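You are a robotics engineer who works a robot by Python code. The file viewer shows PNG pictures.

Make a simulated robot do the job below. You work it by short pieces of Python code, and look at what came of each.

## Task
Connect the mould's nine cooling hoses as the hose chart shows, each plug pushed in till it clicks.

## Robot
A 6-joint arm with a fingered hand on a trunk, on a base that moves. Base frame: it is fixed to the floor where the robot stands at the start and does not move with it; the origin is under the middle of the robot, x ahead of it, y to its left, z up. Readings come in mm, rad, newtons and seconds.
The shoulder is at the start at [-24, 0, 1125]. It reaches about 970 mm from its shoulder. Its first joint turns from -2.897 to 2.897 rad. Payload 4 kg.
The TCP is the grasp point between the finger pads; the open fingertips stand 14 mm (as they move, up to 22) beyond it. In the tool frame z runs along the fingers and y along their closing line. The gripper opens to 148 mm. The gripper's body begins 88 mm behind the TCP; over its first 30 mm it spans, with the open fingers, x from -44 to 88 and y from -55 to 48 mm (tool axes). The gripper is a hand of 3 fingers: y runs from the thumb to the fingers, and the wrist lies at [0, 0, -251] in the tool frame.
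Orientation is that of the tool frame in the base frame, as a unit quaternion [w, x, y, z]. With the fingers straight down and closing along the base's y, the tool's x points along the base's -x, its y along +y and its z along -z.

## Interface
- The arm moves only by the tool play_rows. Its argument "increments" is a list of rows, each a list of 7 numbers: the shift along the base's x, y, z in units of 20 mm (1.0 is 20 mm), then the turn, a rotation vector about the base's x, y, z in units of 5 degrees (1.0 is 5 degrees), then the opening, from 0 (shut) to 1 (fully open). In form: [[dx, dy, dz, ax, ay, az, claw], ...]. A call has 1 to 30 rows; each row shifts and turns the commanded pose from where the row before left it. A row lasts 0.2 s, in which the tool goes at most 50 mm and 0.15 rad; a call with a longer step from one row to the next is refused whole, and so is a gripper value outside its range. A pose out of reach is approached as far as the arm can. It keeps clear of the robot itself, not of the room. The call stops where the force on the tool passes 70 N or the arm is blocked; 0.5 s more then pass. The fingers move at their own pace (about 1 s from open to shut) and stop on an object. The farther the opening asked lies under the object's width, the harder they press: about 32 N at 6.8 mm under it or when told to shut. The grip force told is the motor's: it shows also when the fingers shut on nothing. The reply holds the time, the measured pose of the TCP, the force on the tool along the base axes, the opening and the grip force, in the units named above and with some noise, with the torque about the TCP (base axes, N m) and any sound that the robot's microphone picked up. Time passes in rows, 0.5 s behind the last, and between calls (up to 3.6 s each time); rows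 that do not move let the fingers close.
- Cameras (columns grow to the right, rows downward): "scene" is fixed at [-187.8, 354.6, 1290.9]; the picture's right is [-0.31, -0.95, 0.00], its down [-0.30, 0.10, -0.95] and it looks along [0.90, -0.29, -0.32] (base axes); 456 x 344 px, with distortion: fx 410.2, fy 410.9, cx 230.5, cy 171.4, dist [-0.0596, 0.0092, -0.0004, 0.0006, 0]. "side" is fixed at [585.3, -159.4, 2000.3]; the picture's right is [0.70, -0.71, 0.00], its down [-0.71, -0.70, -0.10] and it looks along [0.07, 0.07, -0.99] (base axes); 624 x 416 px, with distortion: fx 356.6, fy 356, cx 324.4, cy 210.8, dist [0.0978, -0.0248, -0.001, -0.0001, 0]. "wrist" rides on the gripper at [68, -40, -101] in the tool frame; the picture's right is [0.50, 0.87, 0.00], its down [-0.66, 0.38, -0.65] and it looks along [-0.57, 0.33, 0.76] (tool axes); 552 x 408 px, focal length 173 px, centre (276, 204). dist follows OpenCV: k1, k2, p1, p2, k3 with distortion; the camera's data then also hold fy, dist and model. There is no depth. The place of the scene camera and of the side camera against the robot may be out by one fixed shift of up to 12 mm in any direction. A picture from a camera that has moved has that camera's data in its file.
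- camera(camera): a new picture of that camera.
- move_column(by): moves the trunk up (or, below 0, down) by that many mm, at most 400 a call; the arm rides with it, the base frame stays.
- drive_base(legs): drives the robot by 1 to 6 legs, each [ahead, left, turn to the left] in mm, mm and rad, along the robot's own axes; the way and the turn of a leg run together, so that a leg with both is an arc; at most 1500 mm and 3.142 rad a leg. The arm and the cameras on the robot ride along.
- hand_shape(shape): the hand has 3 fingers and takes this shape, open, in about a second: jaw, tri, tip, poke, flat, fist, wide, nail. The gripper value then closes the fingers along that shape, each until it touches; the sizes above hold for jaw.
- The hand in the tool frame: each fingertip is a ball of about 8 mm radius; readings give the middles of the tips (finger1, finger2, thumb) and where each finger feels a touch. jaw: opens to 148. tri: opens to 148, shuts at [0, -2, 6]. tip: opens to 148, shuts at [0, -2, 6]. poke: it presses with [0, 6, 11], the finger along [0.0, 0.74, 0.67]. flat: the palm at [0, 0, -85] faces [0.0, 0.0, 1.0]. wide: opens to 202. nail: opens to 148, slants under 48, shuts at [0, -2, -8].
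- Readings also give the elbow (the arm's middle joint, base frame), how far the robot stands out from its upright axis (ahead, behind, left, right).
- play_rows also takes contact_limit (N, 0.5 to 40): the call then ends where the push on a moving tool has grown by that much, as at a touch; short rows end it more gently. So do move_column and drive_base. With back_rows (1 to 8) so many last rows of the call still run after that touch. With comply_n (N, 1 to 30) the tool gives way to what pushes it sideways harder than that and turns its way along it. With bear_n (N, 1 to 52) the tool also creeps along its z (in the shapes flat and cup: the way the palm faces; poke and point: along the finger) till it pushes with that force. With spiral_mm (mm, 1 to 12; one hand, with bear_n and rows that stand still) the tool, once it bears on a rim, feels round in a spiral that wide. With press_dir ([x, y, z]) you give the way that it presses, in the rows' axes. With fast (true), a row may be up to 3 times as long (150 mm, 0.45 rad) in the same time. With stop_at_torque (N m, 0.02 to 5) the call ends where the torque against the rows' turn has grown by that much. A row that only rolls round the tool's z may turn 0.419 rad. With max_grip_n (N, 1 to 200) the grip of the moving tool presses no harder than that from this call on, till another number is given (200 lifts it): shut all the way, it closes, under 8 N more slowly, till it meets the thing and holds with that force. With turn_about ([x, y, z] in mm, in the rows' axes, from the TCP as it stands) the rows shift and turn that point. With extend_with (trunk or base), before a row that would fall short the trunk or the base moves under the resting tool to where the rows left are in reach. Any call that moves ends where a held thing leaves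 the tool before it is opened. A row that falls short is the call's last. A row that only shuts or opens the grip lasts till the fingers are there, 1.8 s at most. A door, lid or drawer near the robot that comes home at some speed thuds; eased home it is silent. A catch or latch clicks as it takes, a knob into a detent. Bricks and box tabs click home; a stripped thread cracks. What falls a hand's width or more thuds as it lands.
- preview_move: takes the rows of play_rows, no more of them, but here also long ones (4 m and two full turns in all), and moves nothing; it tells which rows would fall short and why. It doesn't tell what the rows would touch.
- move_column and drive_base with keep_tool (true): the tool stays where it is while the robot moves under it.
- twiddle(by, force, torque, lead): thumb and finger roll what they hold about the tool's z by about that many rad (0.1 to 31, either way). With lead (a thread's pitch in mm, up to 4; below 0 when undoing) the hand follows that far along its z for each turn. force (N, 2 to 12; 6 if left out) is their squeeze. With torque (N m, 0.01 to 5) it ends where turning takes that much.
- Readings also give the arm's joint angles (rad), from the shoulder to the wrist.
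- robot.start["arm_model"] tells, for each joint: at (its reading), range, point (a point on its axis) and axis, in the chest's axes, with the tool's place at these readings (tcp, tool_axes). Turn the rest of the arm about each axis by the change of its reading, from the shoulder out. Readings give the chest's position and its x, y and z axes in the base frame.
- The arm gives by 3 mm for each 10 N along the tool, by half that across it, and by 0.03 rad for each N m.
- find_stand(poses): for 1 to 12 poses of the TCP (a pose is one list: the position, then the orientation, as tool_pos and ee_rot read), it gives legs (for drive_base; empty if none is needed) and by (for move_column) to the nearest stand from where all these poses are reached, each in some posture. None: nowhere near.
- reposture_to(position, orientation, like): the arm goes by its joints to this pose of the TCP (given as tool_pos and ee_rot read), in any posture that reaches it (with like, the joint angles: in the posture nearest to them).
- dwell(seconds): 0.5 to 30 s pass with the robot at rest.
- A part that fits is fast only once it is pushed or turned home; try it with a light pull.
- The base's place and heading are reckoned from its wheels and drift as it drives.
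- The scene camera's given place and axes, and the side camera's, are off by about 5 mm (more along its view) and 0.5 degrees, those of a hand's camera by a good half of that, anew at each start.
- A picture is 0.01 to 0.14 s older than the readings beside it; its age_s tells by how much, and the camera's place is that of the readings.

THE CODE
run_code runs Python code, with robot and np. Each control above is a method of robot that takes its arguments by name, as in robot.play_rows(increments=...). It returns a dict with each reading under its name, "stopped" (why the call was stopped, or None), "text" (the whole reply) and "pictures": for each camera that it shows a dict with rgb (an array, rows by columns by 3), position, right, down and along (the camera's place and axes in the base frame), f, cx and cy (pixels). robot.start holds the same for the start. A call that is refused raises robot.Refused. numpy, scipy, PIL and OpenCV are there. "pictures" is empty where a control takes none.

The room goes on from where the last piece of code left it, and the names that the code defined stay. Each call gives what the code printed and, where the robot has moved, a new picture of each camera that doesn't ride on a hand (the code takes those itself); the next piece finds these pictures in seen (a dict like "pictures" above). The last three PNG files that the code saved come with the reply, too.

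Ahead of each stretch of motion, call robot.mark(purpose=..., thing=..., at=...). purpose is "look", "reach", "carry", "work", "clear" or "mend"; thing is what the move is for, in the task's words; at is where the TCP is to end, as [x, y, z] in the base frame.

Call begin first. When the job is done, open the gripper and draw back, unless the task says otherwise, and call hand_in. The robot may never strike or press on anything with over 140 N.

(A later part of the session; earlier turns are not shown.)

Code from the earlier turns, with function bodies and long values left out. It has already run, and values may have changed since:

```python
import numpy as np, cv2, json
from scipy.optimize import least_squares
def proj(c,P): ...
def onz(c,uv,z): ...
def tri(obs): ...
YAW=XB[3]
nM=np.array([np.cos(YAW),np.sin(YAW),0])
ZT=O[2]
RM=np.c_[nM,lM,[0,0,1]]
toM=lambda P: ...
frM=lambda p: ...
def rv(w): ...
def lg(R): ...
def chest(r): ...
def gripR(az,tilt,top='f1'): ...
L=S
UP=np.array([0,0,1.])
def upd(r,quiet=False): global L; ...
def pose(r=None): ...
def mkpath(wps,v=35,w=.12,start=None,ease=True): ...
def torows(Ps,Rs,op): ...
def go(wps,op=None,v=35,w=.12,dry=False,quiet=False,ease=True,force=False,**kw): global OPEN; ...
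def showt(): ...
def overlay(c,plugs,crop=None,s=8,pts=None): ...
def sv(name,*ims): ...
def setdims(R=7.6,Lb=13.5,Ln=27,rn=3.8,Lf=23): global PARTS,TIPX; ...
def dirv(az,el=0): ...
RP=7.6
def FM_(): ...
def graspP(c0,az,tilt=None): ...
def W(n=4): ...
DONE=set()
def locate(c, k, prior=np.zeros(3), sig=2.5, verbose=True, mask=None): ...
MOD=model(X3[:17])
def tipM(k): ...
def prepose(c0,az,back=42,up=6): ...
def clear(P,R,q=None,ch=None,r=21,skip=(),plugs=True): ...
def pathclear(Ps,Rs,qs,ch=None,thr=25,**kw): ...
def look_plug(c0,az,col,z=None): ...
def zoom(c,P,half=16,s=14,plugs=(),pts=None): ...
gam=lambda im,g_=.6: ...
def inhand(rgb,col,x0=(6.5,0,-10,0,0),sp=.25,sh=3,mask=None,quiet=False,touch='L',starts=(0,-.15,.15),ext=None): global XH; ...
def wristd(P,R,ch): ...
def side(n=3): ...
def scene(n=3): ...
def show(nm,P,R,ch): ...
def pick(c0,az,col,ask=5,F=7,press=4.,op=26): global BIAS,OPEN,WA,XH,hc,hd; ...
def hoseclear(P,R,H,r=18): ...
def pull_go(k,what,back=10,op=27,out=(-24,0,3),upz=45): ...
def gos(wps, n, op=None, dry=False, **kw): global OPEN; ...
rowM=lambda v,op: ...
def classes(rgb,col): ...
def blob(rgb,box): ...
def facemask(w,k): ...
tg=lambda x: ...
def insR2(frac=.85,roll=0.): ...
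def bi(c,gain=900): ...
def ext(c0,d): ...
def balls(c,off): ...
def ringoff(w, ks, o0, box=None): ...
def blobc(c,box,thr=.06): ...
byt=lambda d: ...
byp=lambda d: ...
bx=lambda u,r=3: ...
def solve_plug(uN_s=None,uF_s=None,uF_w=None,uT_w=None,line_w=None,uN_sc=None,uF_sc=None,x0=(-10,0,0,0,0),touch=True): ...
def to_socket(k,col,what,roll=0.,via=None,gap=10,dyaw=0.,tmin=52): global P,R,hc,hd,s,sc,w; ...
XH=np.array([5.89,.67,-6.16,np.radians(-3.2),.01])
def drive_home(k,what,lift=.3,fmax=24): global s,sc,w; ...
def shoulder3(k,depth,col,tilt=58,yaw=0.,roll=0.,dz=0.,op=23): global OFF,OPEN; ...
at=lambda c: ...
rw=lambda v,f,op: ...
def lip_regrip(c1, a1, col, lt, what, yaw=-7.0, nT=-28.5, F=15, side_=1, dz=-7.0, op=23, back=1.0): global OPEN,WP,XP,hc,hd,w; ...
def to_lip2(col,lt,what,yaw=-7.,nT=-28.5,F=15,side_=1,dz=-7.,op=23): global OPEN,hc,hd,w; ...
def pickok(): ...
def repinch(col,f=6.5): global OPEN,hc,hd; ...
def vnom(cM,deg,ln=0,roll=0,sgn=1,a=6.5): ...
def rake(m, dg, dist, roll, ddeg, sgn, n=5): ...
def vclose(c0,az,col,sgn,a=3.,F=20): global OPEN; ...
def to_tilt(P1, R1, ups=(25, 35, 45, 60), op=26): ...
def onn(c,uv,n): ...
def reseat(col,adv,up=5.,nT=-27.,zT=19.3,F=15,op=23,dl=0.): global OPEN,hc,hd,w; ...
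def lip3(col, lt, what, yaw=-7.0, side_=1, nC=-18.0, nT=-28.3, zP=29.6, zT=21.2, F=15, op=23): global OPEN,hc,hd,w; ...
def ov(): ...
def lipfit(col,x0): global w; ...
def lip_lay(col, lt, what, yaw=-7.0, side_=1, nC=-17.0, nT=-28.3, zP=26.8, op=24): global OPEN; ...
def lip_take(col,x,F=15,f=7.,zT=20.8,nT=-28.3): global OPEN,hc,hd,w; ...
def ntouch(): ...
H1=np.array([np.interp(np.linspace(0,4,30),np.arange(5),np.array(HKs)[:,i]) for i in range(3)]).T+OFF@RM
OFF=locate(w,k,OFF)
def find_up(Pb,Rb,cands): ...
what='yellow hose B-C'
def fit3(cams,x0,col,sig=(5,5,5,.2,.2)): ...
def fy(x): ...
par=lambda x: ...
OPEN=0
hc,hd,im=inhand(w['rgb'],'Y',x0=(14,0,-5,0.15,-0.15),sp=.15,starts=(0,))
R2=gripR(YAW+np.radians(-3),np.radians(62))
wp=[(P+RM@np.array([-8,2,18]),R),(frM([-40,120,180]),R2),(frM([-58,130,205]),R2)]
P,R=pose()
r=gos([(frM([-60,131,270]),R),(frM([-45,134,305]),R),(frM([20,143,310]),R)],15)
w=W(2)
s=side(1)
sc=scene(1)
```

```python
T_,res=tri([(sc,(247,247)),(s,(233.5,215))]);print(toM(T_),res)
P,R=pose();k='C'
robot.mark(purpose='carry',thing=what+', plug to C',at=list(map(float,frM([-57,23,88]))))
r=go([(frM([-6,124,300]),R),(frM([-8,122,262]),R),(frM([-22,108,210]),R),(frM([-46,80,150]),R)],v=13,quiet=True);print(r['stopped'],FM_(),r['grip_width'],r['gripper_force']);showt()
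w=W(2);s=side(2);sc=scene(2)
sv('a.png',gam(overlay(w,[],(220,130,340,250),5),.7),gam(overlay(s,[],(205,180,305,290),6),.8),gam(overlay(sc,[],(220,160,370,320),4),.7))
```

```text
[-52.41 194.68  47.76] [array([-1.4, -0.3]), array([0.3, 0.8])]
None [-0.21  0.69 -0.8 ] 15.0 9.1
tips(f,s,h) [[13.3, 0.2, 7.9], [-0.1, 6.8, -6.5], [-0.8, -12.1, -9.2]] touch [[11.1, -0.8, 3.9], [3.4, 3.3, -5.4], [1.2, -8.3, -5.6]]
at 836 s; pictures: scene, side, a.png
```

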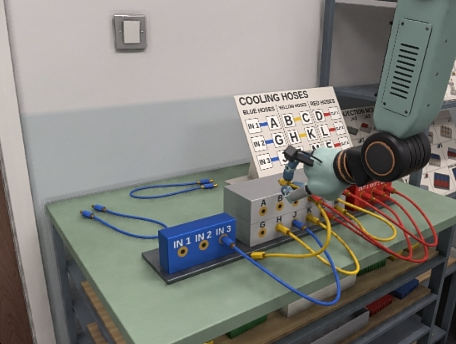

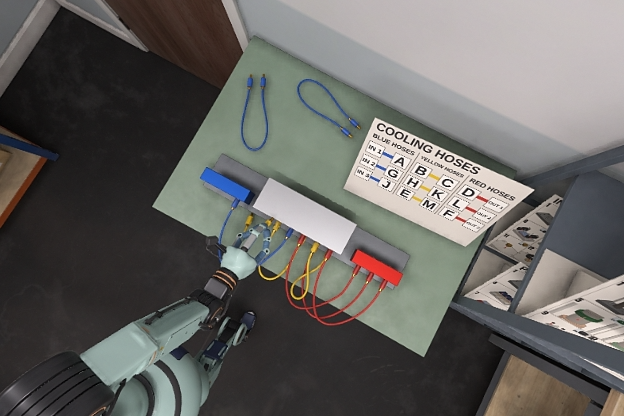

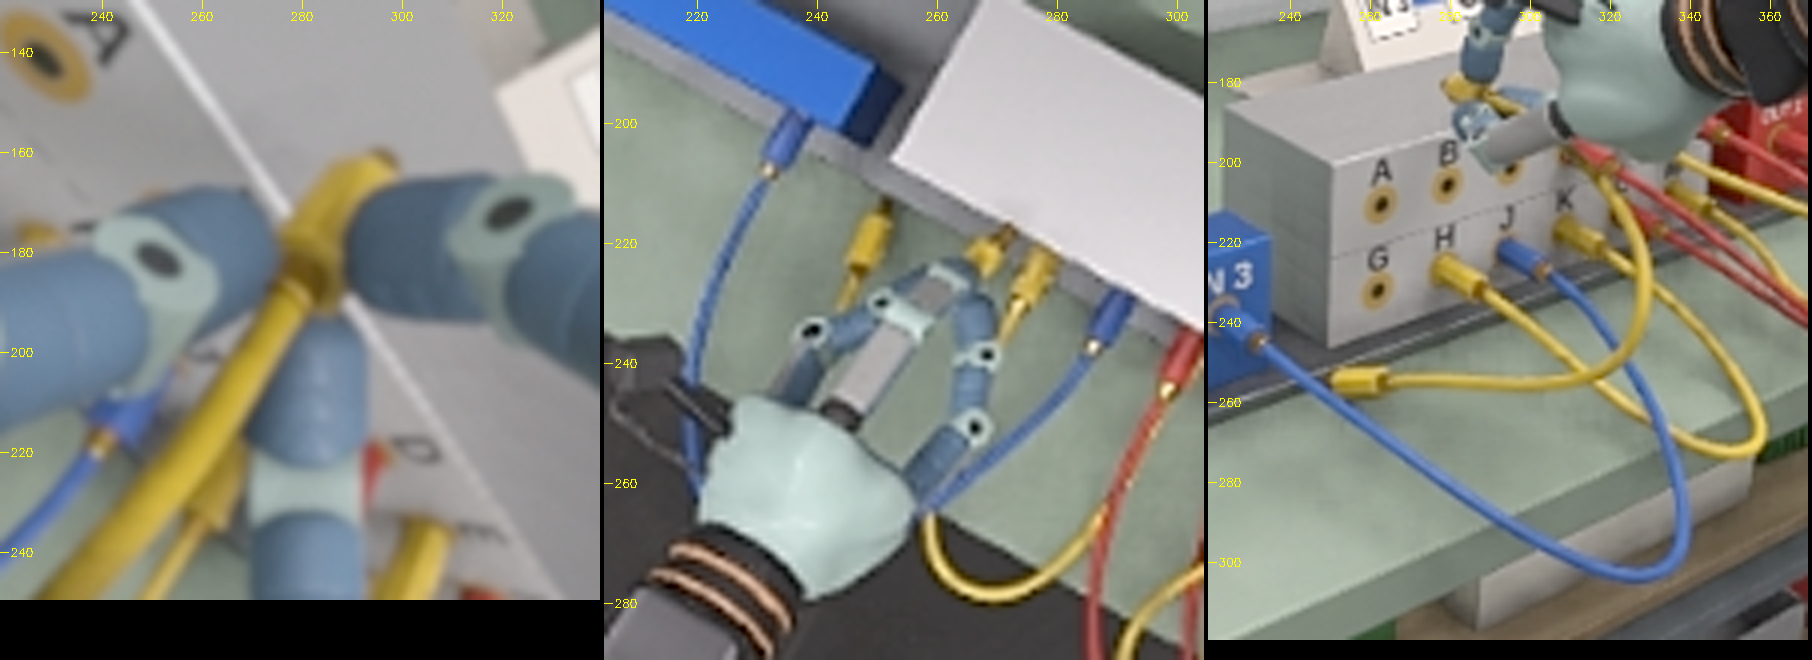

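```python
w=W(4);s=side(4);sc=scene(4);P,R=pose()
OFF=locate(w,'A',OFF)
hc,hd,im=inhand(w['rgb'],'Y',x0=(17,1,-5,0.2,-0.15),sp=.15,starts=(0,-.1,.1),touch=None)
pl=[(P+R@hc-OFF,R@hd)];print(toM(P+R@hc),(R@hd)@RM)
sv('b.png',im,gam(zoom(sc,P+R@hc,12,24,plugs=pl),.6),gam(zoom(s,P+R@hc,12,24,plugs=pl),.7))
```

```text
rings [('G', [1.8, 3.7], np.float64(10.08), 41)] off M [-1.06  1.46  2.02] res 0.1 dP [-0.07 -0.48  0.9 ]
in hand [18.2  -0.43 -9.82] yaw,pitch [ 12.2 -19.4] tip [ 43.55   5.05 -18.95] alts [(0.011, -19.4), (0.012, -21.0), (0.013, -18.3)] res []
[-24.78  79.15 143.66] [ 0.96 -0.25 -0.14]
at 836 s; pictures: b.png
```

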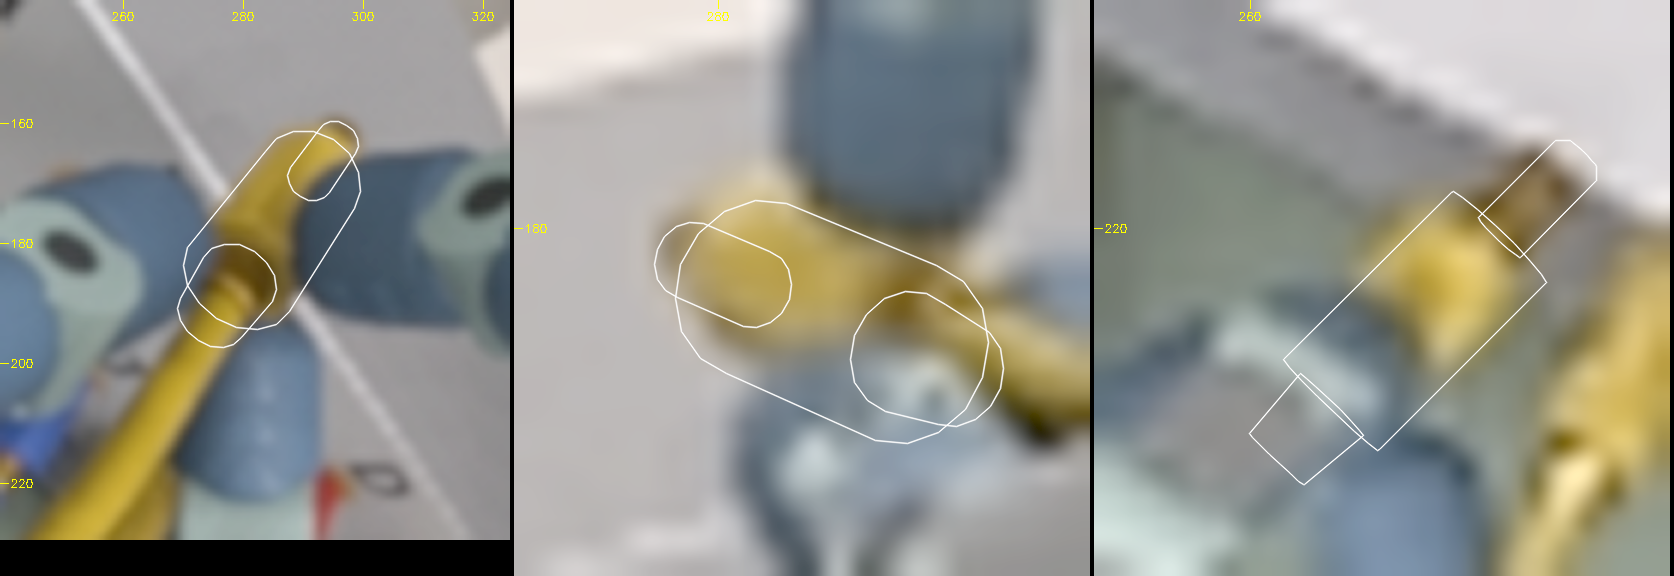

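```python
OFF=RM@np.array([-1.3,1.4,1.9])
x0=np.r_[(P+R@(hc+TIPX*hd)-MOD[k]-OFF)@RM,-.22,-.2]
hc,hd=solve_plug(uN_s=(271.7,218.4),uF_w=(279.5,187),uT_w=(296.3,162.8),uN_sc=(279.3,180.6),uF_sc=(288.8,182.7),x0=x0,touch=False)
pl=[(P+R@hc-OFF,R@hd)]
sv('b.png',gam(overlay(w,[(P+R@hc,R@hd)],(250,140,330,222),7),.6),gam(zoom(sc,P+R@hc,12,24,plugs=pl),.6),gam(zoom(s,P+R@hc,12,24,plugs=pl),.7))
HD=np.array([toM(onz(s,u,ZT+z)) for u,z in(((298,244),83),((293,254),79),((289,265),71),((286.5,277),60),((286.5,290),45))]);print(HD.round(0))
HD=np.array([np.interp(np.linspace(0,4,30),np.arange(5),HD[:,i]) for i in range(3)]).T
for yw,t,ro in((10,68,0),(10,68,-10),(8,74,0),(8,74,-10),(8,74,-20)):
    Ri=rv(nM*np.radians(ro))@gripR(YAW+np.radians(yw),np.radians(t))
    for dep in(-9,13):
        Pi=MOD[k]+dep*nM-Ri@(hc+TIPX*hd);print(yw,t,ro,dep,((Ri@hd)@RM).round(2),round(wristd(Pi,Ri,chest(L))),hoseclear(Pi,Ri,HD,13)[:2],{k_:(round(float(v[0]),1),v[1]) for k_,v in clear(Pi,Ri,r=13).items() if v[0]<10})
```

```text
tip [ 1.8 49.5 57.4] yaw,pitch [-15.2 -10.7] res [-1.   0.5  1.9 -0.1  1.3 -1.2  1.5  1.1 -1.   2.3] sd [0.6 0.5 0.5]
in hand [18.1 -2.  -6. ] [ 0.9   0.21 -0.38]
[[ -33.  -22.   83.]
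 [ -66.  -23.   79.]
 [-100.  -28.   71.]
 [-135.  -38.   60.]
 [-170.  -56.   45.]]
10 68 0 -9 [ 1.   -0.04 -0.08] 385 (np.float64(-12.0), 15) {}
10 68 0 13 [ 1.   -0.04 -0.08] 403 (np.float64(-10.2), 15) {'plugD': (-0.5, 13)}
10 68 -10 -9 [ 1.   -0.05 -0.07] 375 (np.float64(-4.9), 14) {}
10 68 -10 13 [ 1.   -0.05 -0.07] 393 (np.float64(-8.6), 15) {'plugD': (-3.2, 13)}
8 74 0 -9 [ 1.   -0.07  0.02] 384 (np.float64(-8.6), 16) {}
8 74 0 13 [ 1.   -0.07  0.02] 401 (np.float64(-12.8), 17) {'plugD': (4.5, 13)}
8 74 -10 -9 [ 1.   -0.07  0.03] 376 (np.float64(-11.6), 15) {}
8 74 -10 13 [ 1.   -0.07  0.03] 394 (np.float64(-9.7), 15) {'plugD': (-0.1, 13)}
8 74 -20 -9 [ 1.   -0.06  0.04] 369 (np.float64(-4.9), 14) {}
8 74 -20 13 [ 1.   -0.06  0.04] 387 (np.float64(-9.3), 15) {'plugD': (-3.1, 13)}
at 836 s; pictures: b.png
```

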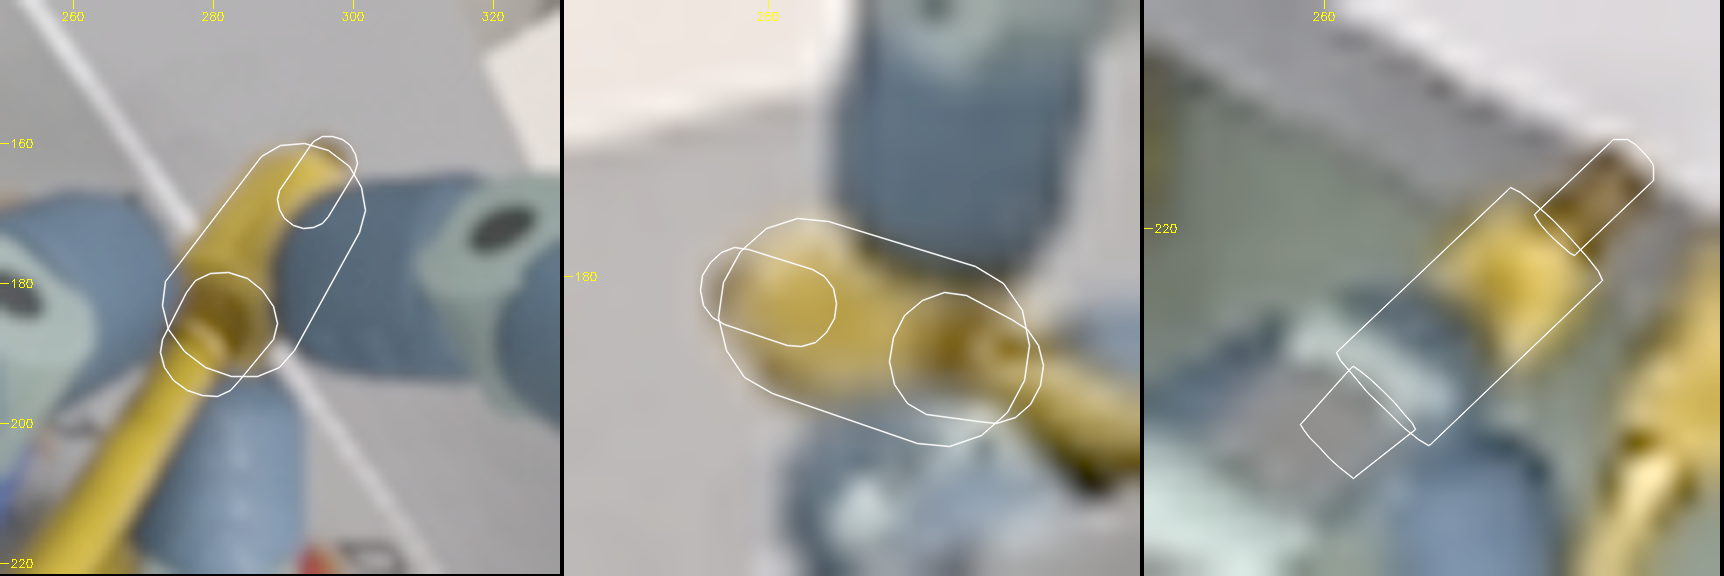

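```python
def look_sock():
    global w,sc,s,P,R
    w=W(3);sc=scene(4);s=side(3);P,R=pose();print(tipM(k),(R@hd)@RM)
    pl=[(P+R@hc-OFF,R@hd)];print('model: top nose',proj(s,[P+R@(hc+20.8*hd)-OFF,P+R@(hc-18*hd)-OFF]).round(1).tolist(),'scene',proj(sc,[P+R@(hc+20.8*hd)-OFF,P+R@(hc-18*hd)-OFF]).round(1).tolist(),'wrist',proj(w,[P+R@(hc-17*hd),P+R@(hc+TIPX*hd)]).round(1).tolist())
    ov()
Ri=rv(nM*np.radians(8))@gripR(YAW+np.radians(9),np.radians(70));Pi=MOD[k]+OFF-10.5*nM+1.*UP-Ri@(hc+TIPX*hd);print(toM(Pi),(Ri@hd)@RM)
P,R=pose();dr=lg(Ri@R.T)
wp=[(P+RM@np.array([-13,-8,-10]),rv(dr*.25)@R),(Pi+RM@np.array([-3,20,6]),rv(dr*.9)@R),(Pi,Ri)]
Ps,Rs,qs=go(wp,v=11,w=.08,dry=True);pathclear(Ps,Rs,qs,r=13,thr=15)
r=go(wp,v=11,w=.08,quiet=True);print(r['stopped'],FM_(),r['grip_width'],r['gripper_force']);showt();look_sock()
```

```text
[-57.75  20.66  86.11] [ 1.   -0.05 -0.05]
rows 11 ikerr 0.0000 margin 0.16 maxstep 0.08 minJ6 0.91 qend [ 0.74  0.84  2.22 -0.8  -1.27  1.24]
clear {}
None [-1.08  0.23 -0.7 ] 14.9 9.7
tips(f,s,h) [[13.3, 0.2, 7.9], [-0.1, 6.8, -6.5], [-0.8, -12.1, -9.2]] touch [[10.5, -1.0, 3.4], [3.7, 3.5, -5.6], [2.0, -8.8, -5.7]]
[-12.49   0.03   2.54] [ 1.   -0.05 -0.06]
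model: top nose [[286.9, 232.6], [279.8, 243.8]] scene [[301.1, 202.8], [313.5, 208.1]] wrist [[280.8, 186.9], [297.2, 162.0]]
at 838 s; pictures: scene, side, b.png
```

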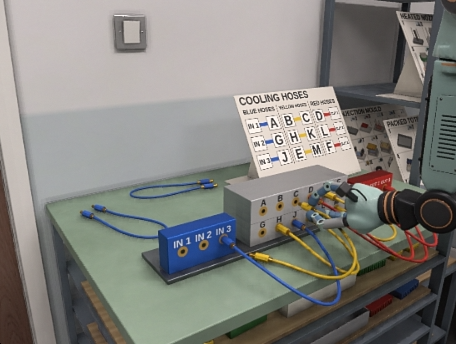

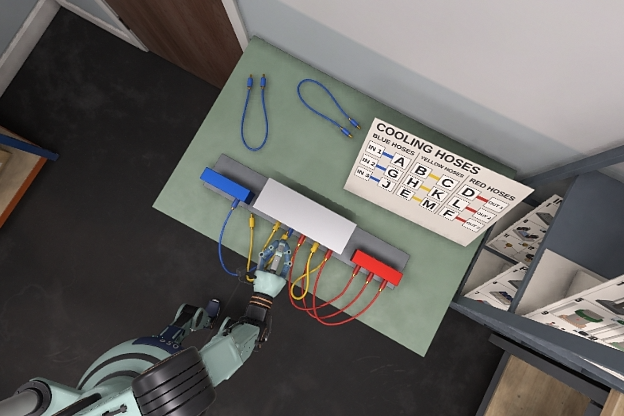

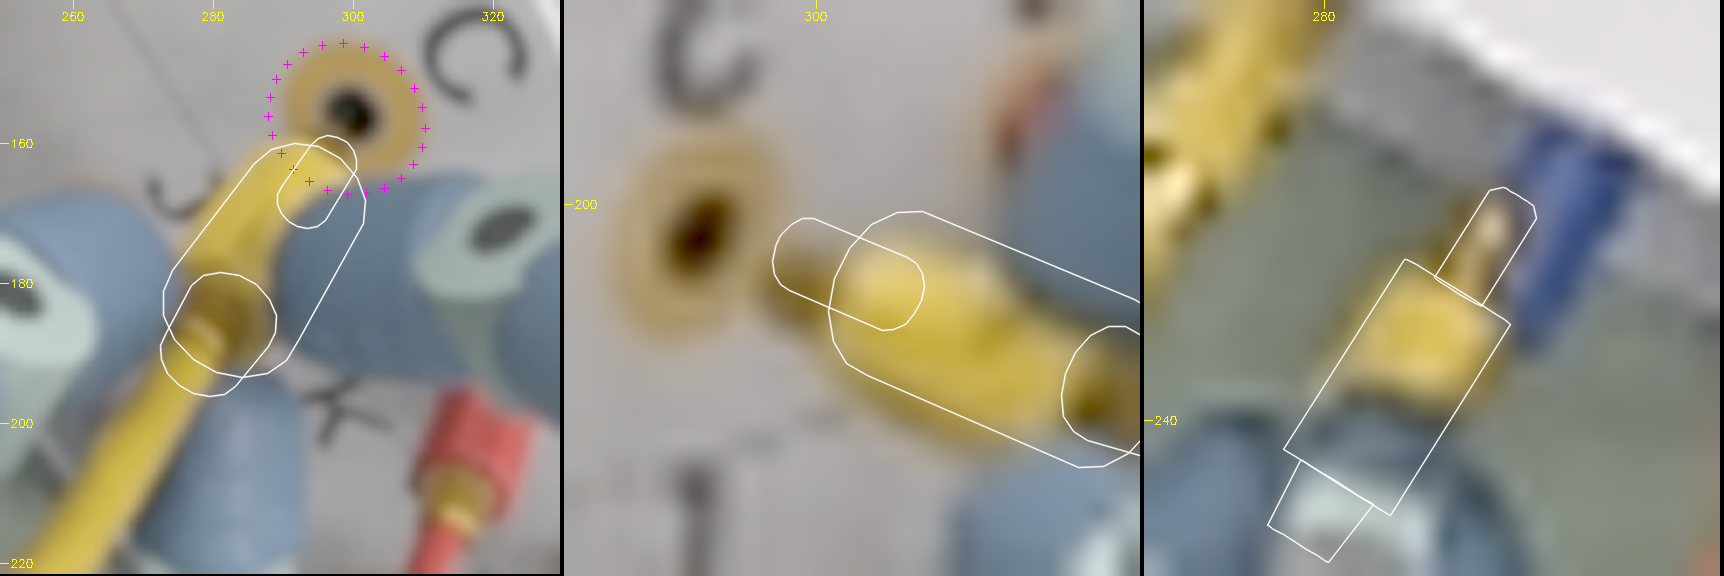

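```python
OFF=locate(w,k,OFF)
hc,hd=solve_plug(uN_s=(286.3,233.0),uF_w=(279.5,186.5),uT_w=(296.2,162.3),uN_sc=(300.7,203.8),uF_sc=(312.9,208.5),x0=(-12,1,0,0,-.08),touch=False)
ov()
```

```text
rings [('A', [1.5, 3.4], np.float64(10.03), 48), ('B', [1.7, 3.4], np.float64(9.98), 48), ('G', [1.4, 3.6], np.float64(10.0), 48)] off M [-0.51  1.7   3.  ] res 0.4 dP [-0.63 -1.48 -0.49]
tip [-13.7   0.7   0.7] yaw,pitch [-3.2 -4.2] res [ 0.9 -0.5  0.2 -1.1 -0.5 -1.   1.4  0.   1.5  0.9] sd [0.6 0.5 0.5]
in hand [17.8 -3.1 -6.4] [ 0.89  0.22 -0.39]
at 838 s; pictures: b.png
```

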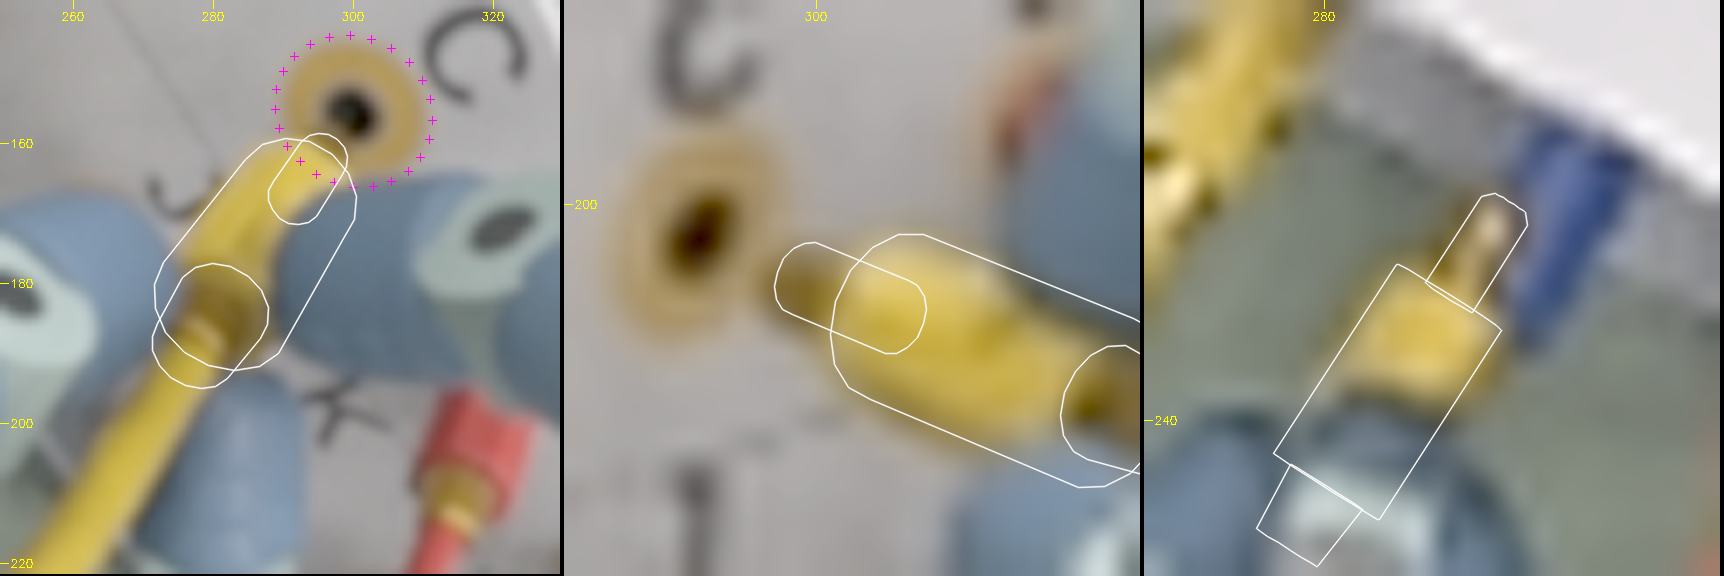

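```python
snap=drive_home(k,what,lift=.5,fmax=22);print(snap)
```

```text
STOPPED stopped in row 10: the force on the tool changed by as much as was asked; the commanded pose now lies on the row's line, as far along as the tool got
in [ 3.9  1.4 -1.2] [ 1.2  0.4 -0.2] [] 13.2
0 [ 7.6 -0.2 -0.2] [-11.    0.   -0.2] [] 13.3
1 [12.2  0.5 -0.7] [-13.9   1.2  -0.8] ['heard: snap'] 12.7
tips(f,s,h) [[12.8, 0.7, 7.8], [0.3, 7.4, -7.1], [-0.8, -12.1, -9.2]] touch [[11.9, -1.7, 2.3], [3.5, 2.7, -5.6], [2.9, -9.3, -6.0]]
True
at 842 s; pictures: scene, side, b.png
```

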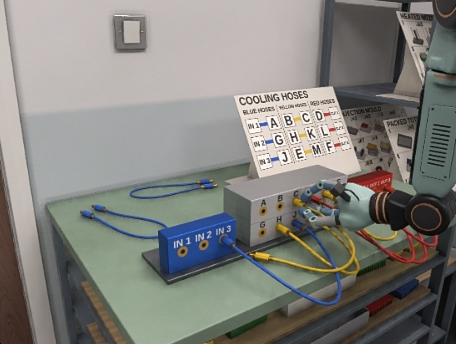

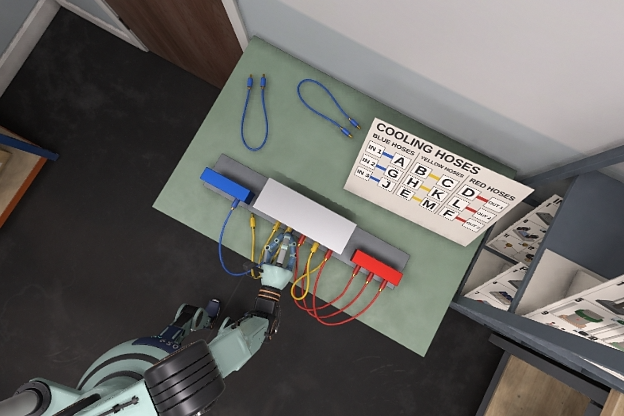

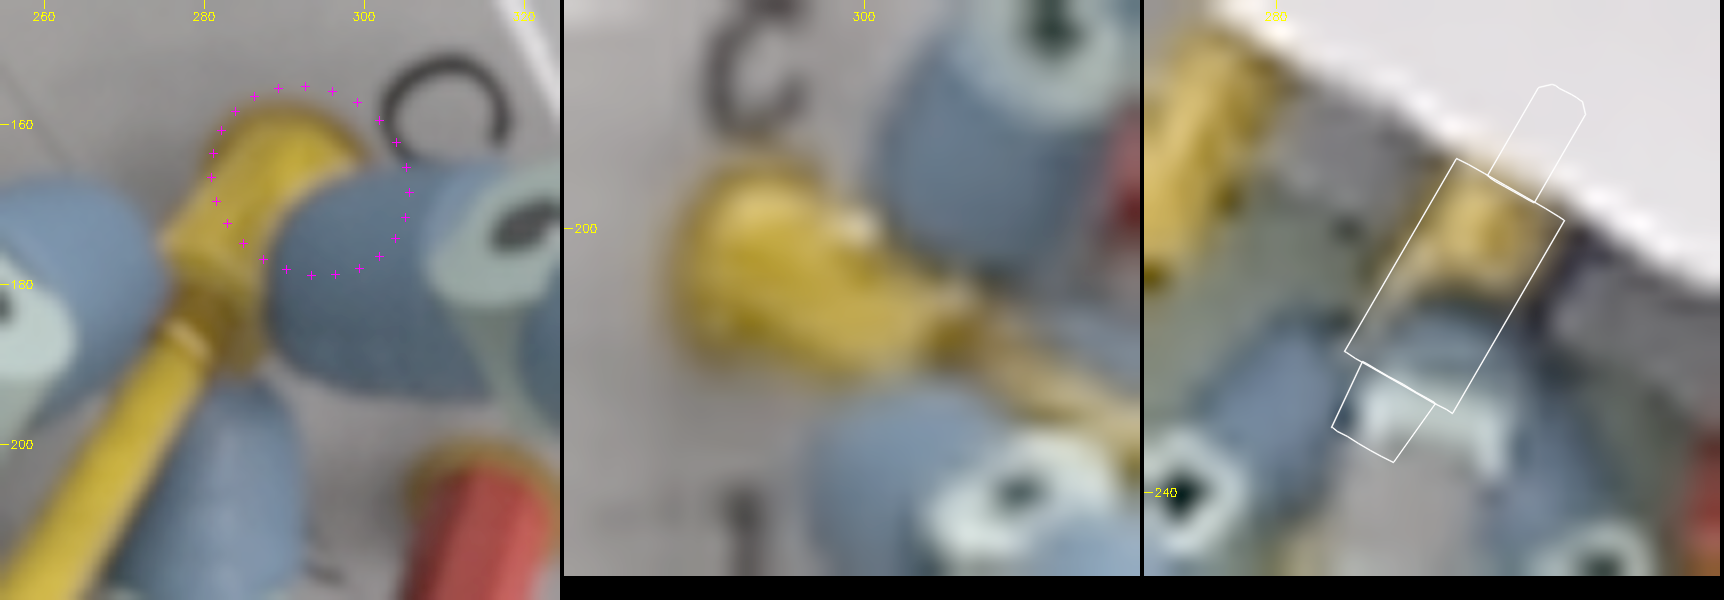

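```python
DONE.add('C')
im=pull_go('C',what,11,op=24,out=(-14,0,3),upz=42)
s=side(4);sc=scene(4)
sv('b.png',im,gam(overlay(sc,[],(220,180,370,320),4),.7),gam(overlay(s,[],(215,195,305,290),7),.8))
```

```text
pull [-36.3  -6.2  -4.6] [4.9 0.3 1.9] []
at 847 s; pictures: scene, side, b.png
```

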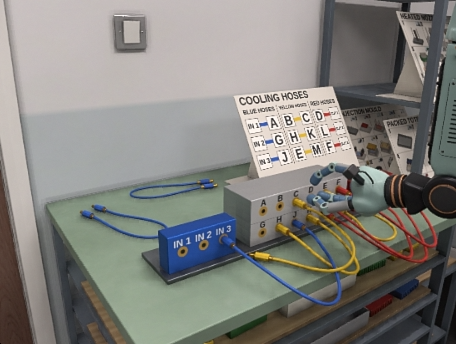

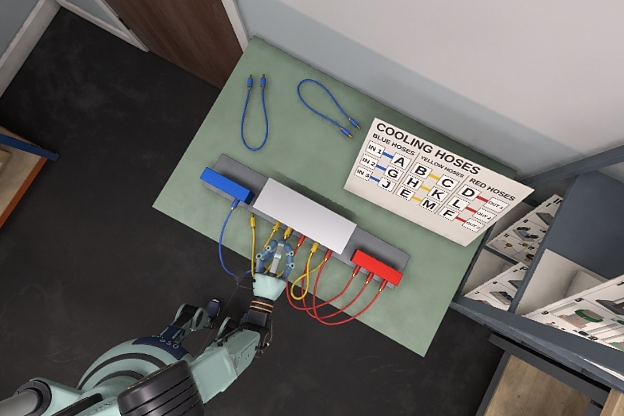

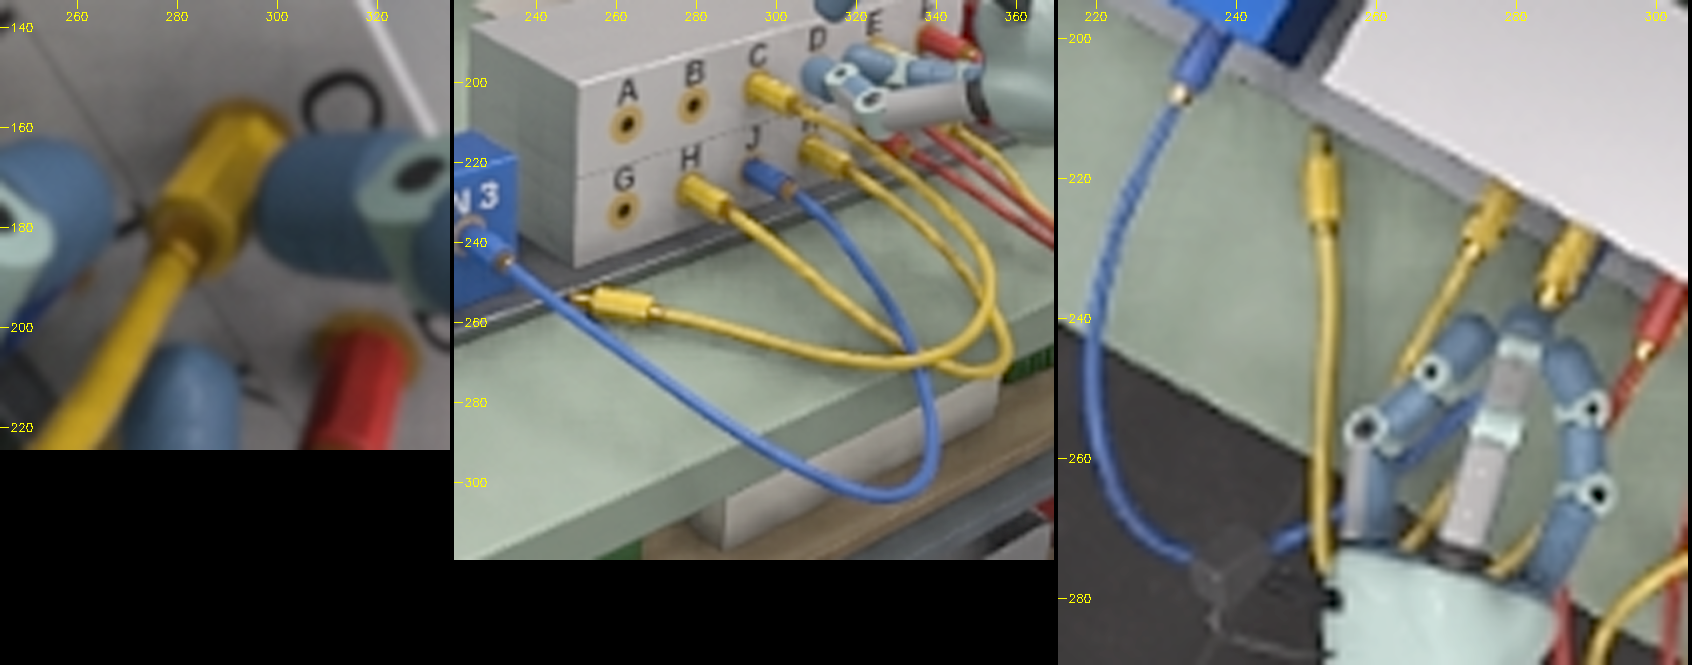

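```python
def fy(x):
    c=frM(x[:3]);d=dirv(YAW+x[3],x[4])
    return np.r_[(proj(s,[c+20.8*d])[0]-(252.2,215.3))/.4,(proj(s,[c-17*d])[0]-(252.7,227.8))/.4,(proj(s,[c])[0]-(252.3,221.6))/.3,(proj(sc,[c-17*d])[0]-(269.8,257.2))/.4,(proj(sc,[c])[0]-(261.4,255.5))/.3,(proj(sc,[c+20.8*d])[0]-(251.7,254.2))/.4,((c+27*d)[2]-ZT-3)/1.5]
o=least_squares(fy,[-42,143,12,.55,-.3]);x=o.x;print(x[:3],np.degrees(x[3:]),o.fun.round(1));cY=frM(x[:3]);dY=dirv(YAW+x[3],x[4])
sv('b.png',gam(zoom(s,cY,16,18,plugs=[(cY,dY)]),.8),gam(zoom(sc,cY,18,16,plugs=[(cY,dY)]),.7))
HY=[tri([(s,a),(sc,b)])[0] for a,b in(((253,235),(280,260.3)),((252.7,245),(294,265)))];print([toM(h).round(0) for h in HY])
for yw in (33,25,18):
  for t in (38,44):
    Rg=gripR(YAW+np.radians(yw),np.radians(t));Pg=cY-8*dY+6*UP
    print(yw,t,toM(Pg).round(1),hoseclear(Pg,Rg,H1-OFF@RM,21)[:2],{k_:(round(float(v[0]),1),v[1]) for k_,v in clear(Pg,Rg,r=21).items() if v[0]<15});show('g',Pg,Rg,chest(L))
```

```text
[-41.7  145.49   7.16] [32.4  -4.34] [-0.2 -0.8 -0.6 -2.8  0.  -0.6  0.1 -0.5  1.2  1.   0.9  0.5  1.4]
[array([-76., 124.,   6.]), array([-103.,  110.,    4.])]
33 38 [-48.4 141.2  13.8] (np.float64(-7.2), 16) {'plate': (13.2, 0), 'table': (-4.1, 11), 'plugH': (10.4, 16)}
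g d 439 [([0.44, 0.76, 2.05, 1.93, 0.55, -1.66], np.float64(0.51)), ([0.44, 0.76, 2.05, -1.21, -0.55, 1.48], np.float64(0.51))]
33 44 [-48.4 141.2  13.8] (np.float64(-5.7), 17) {'table': (-5.0, 11), 'plugH': (12.1, 16)}
g d 430 [([0.47, 0.79, 2.08, 2.04, 0.68, -1.8], np.float64(0.48)), ([0.47, 0.79, 2.08, -1.1, -0.68, 1.34], np.float64(0.49))]
25 38 [-48.4 141.2  13.8] (np.float64(-4.5), 16) {'plate': (12.2, 0), 'table': (-4.1, 11)}
g d 424 [([0.4, 0.74, 2.1, 2.19, 0.52, -1.75], np.float64(0.46)), ([0.4, 0.74, 2.1, -0.96, -0.52, 1.39], np.float64(0.46))]
25 44 [-48.4 141.2  13.8] (np.float64(-3.6), 16) {'plate': (14.3, 0), 'table': (-5.0, 11)}
g d 414 [([0.43, 0.77, 2.14, 2.28, 0.67, -1.89], np.float64(0.43)), ([0.43, 0.77, 2.14, -0.86, -0.67, 1.26], np.float64(0.43))]
18 38 [-48.4 141.2  13.8] (np.float64(-1.2), 16) {'plate': (11.6, 0), 'table': (-4.1, 11)}
g d 414 [([0.37, 0.73, 2.14, 2.41, 0.51, -1.84], np.float64(0.43)), ([0.37, 0.73, 2.14, -0.73, -0.51, 1.3], np.float64(0.43))]
18 44 [-48.4 141.2  13.8] (np.float64(-0.5), 16) {'plate': (13.7, 0), 'table': (-5.0, 11)}
g d 402 [([0.39, 0.76, 2.18, 2.49, 0.67, -1.95], np.float64(0.37)), ([0.39, 0.76, 2.18, -0.65, -0.67, 1.2], np.float64(0.39))]
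at 847 s; pictures: b.png
```

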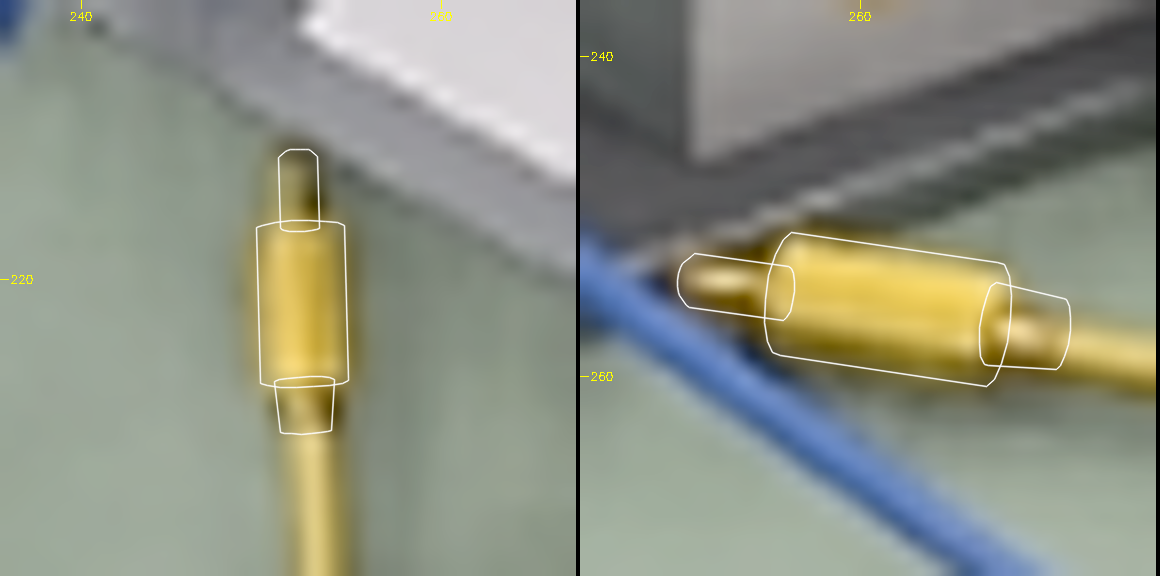

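```python
OFF=RM@np.array([-1.2,1.4,2.])
c0=frM([-41.7,145.5,RP])+OFF*[1,1,0];a0=YAW+np.radians(32);P1,R1=prepose(c0,a0-np.radians(3),34,6)
robot.mark(purpose='reach',thing=what+', plug for B',at=list(map(float,graspP(c0,a0)[0])))
P,R=pose();dr=lg(R1@R.T)
wp=[(frM([-62,65,122]),rv(dr*.4)@R),(P1+RM@np.array([-2,-8,35]),rv(dr*.9)@R),(P1,R1)]
Ps,Rs,qs=go(wp,v=18,dry=True);pathclear(Ps,Rs,qs,thr=15)
r=go(wp,v=18,op=26/148,quiet=True)
c1,a1,im,w=look_plug(c0,a0,'Y');OFF=locate(w,'G',OFF)
edge=np.array([frM([-14.5,l_,7.5])+OFF for l_ in range(110,220,10)]+[frM([n_,181.5,7.5])+OFF for n_ in range(0,38,6)])
sv('b.png',im,gam(overlay(w,[],(220,60,400,220),4,proj(w,edge)),.6))
```

```text
rows 11 ikerr 0.0002 margin 0.28 maxstep 0.08 minJ6 0.82 qend [ 0.53  0.72  2.22 -0.99 -0.82  1.22]
clear {}
wrist fit M [-41.83 146.25   7.6 ] dir 35.0 moved [ 1.1 -0.6  0. ] err 0.038 dP [-0.96 -1.12  1.75]
rings [('IN2', [1.1, 0.7], np.float64(10.7), 23)] off M [-1.52  0.89  0.88] res 0.0 dP [-0.96 -1.12  1.75]
at 850 s; pictures: scene, side, b.png
```

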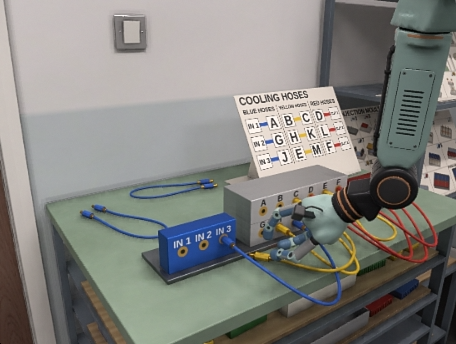

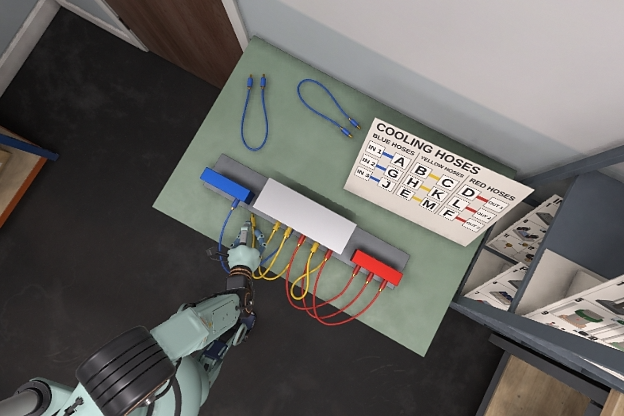

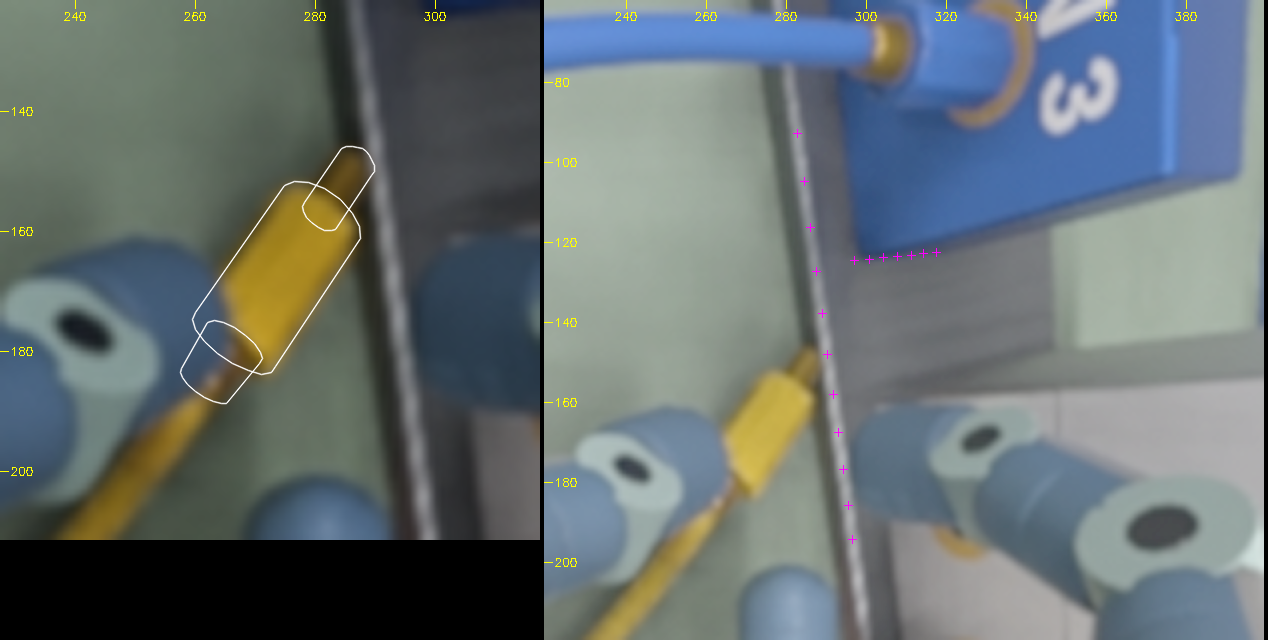

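```python
def lip_take(col,x,F=15,f=7.,zT=20.8,nT=-28.3,x0=None):
    global OPEN,hc,hd,w
    P,R=pose();p=np.degrees(x[3]);yw=np.clip(x[2],-.48,.48);R2=gripR(YAW+yw,np.radians(np.clip(52+p*.3,52,58)))
    n=min(nT,x[0]-f*np.cos(yw));P2=frM([n,x[1]+(n-x[0])*np.tan(yw),zT]);d=(P2-P)@RM;print('take',d.round(1))
    wp=([(P2+(P[2]-P2[2])*UP*.9,R2)] if np.hypot(*d[:2])>2.5 else [])+[(P2,R2)]
    Ps,Rs=mkpath(wp,v=7,w=.1,ease=False);rows=torows(Ps,Rs,OPEN)+[rowM([0,0,0],OPEN),rowM([0,0,.01],0)]+[rowM([0,0,0],0)]*2
    OPEN=0;r=upd(robot.play_rows(increments=rows,max_grip_n=F),True);print('regrip',r['stopped'],r['gripper_force'],r['grip_width'],FM_().round(1),toM(pose()[0]).round(1));showt()
    w=W(2);hc,hd,im2=inhand(w['rgb'],col,x0=(float(np.clip((x[0]-n)/np.cos(yw),4,18)),0,-5,0,-.05),sp=.2,starts=(0,-.1),mask=facemask(w,'IN1'));P,R=pose()
    print('centre',toM(P+R@hc).round(1),'axis',((R@hd)@RM).round(2));return im2
im=pick(c1-2.5*dirv(a1),YAW+np.radians(31),'Y',F=5,ask=6.5,press=2.5);ims=[im]
if ntouch()>=2 and 4<XH[0]<12.5 and abs(XH[2]+10)<3.5 and abs(XH[3])<.2:
    o,i_=lip_lay('Y',178.2,what,yaw=23.,side_=-1,nC=-14.5,nT=-29.3,zP=28.);ims+=i_
    if o and o[0][0]>-21 and o[0][3]<.25 and o[1]<.08:ims=ims[1:]+[lip_take('Y',o[0],F=13,f=16.,nT=-29.)]
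else:print('CHECK pick')
sv('a.png',*ims)
```

```text
STOPPED stopped in row 5: the force on the tool changed by as much as was asked; the commanded pose now lies on the row's line, as far along as the tool got
down: TCP-Pg [-1.4  2.6  2.3] F [-0.  -0.4  2.8]
tips(f,s,h) [[17.6, 0.0, 12.1], [-2.3, 17.9, -11.4], [-2.0, -17.3, -11.5]] touch [None, None, [2.4, -16.2, -21.5]]
grip 4.8 14.4 [-0.1  0.5  2.8] None tcp z 19.1
tips(f,s,h) [[8.7, 0.5, 5.6], [0.9, 14.0, -9.0], [0.1, -13.4, -9.2]] touch [[12.1, -0.0, -2.8], [0.6, 8.9, -8.4], [1.3, -8.8, -12.5]]
in hand [10.74 -1.81 -9.94] yaw,pitch [-8.4   0.06] tip [37.94 -5.82 -9.92] alts [(0.025, 0.1)] res [-1.24  0.28]
at lip None [-24.3 157.3  26.4] [-1.  -1.4  2.5]
tips(f,s,h) [[9.5, -0.2, 5.1], [-0.3, 13.9, -9.7], [0.1, -13.4, -9.2]] touch [[13.8, -0.8, -2.8], [1.1, 9.5, -10.7], [-1.3, -7.5, -9.7]]
open [-29.  155.3  26.4] [-1.7 -1.1  0.5]
tips(f,s,h) [[13.6, 0.0, 8.4], [-1.6, 18.3, -12.8], [-1.9, -17.2, -11.8]] touch [None, [6.1, 18.8, -16.8], None]
on lip: centre [-19.2 161.   16. ] yaw,pitch [31.5 -2.2] [0.043, 0.045, 0.046]
take [-4.4 -1.7 -5.6]
regrip None 12.9 14.2 [ 0.3 -0.3  1.6] [-32.2 152.   20.8]
tips(f,s,h) [[15.7, -0.7, 11.9], [1.2, 9.5, -6.8], [-0.1, -9.1, -7.6]] touch [[18.8, -2.7, 4.7], [3.3, 7.5, -6.3], [3.1, -5.1, -5.1]]
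in hand [18.46 -2.86 -3.58] yaw,pitch [-14.04  -8.15] tip [44.87 -9.46 -7.48] alts [(0.035, -8.2), (0.037, -6.2)] res [-0.83 -1.52]
centre [-17.  163.1  18. ] axis [ 0.75  0.66 -0.1 ]
at 859 s; pictures: scene, side, a.png
```

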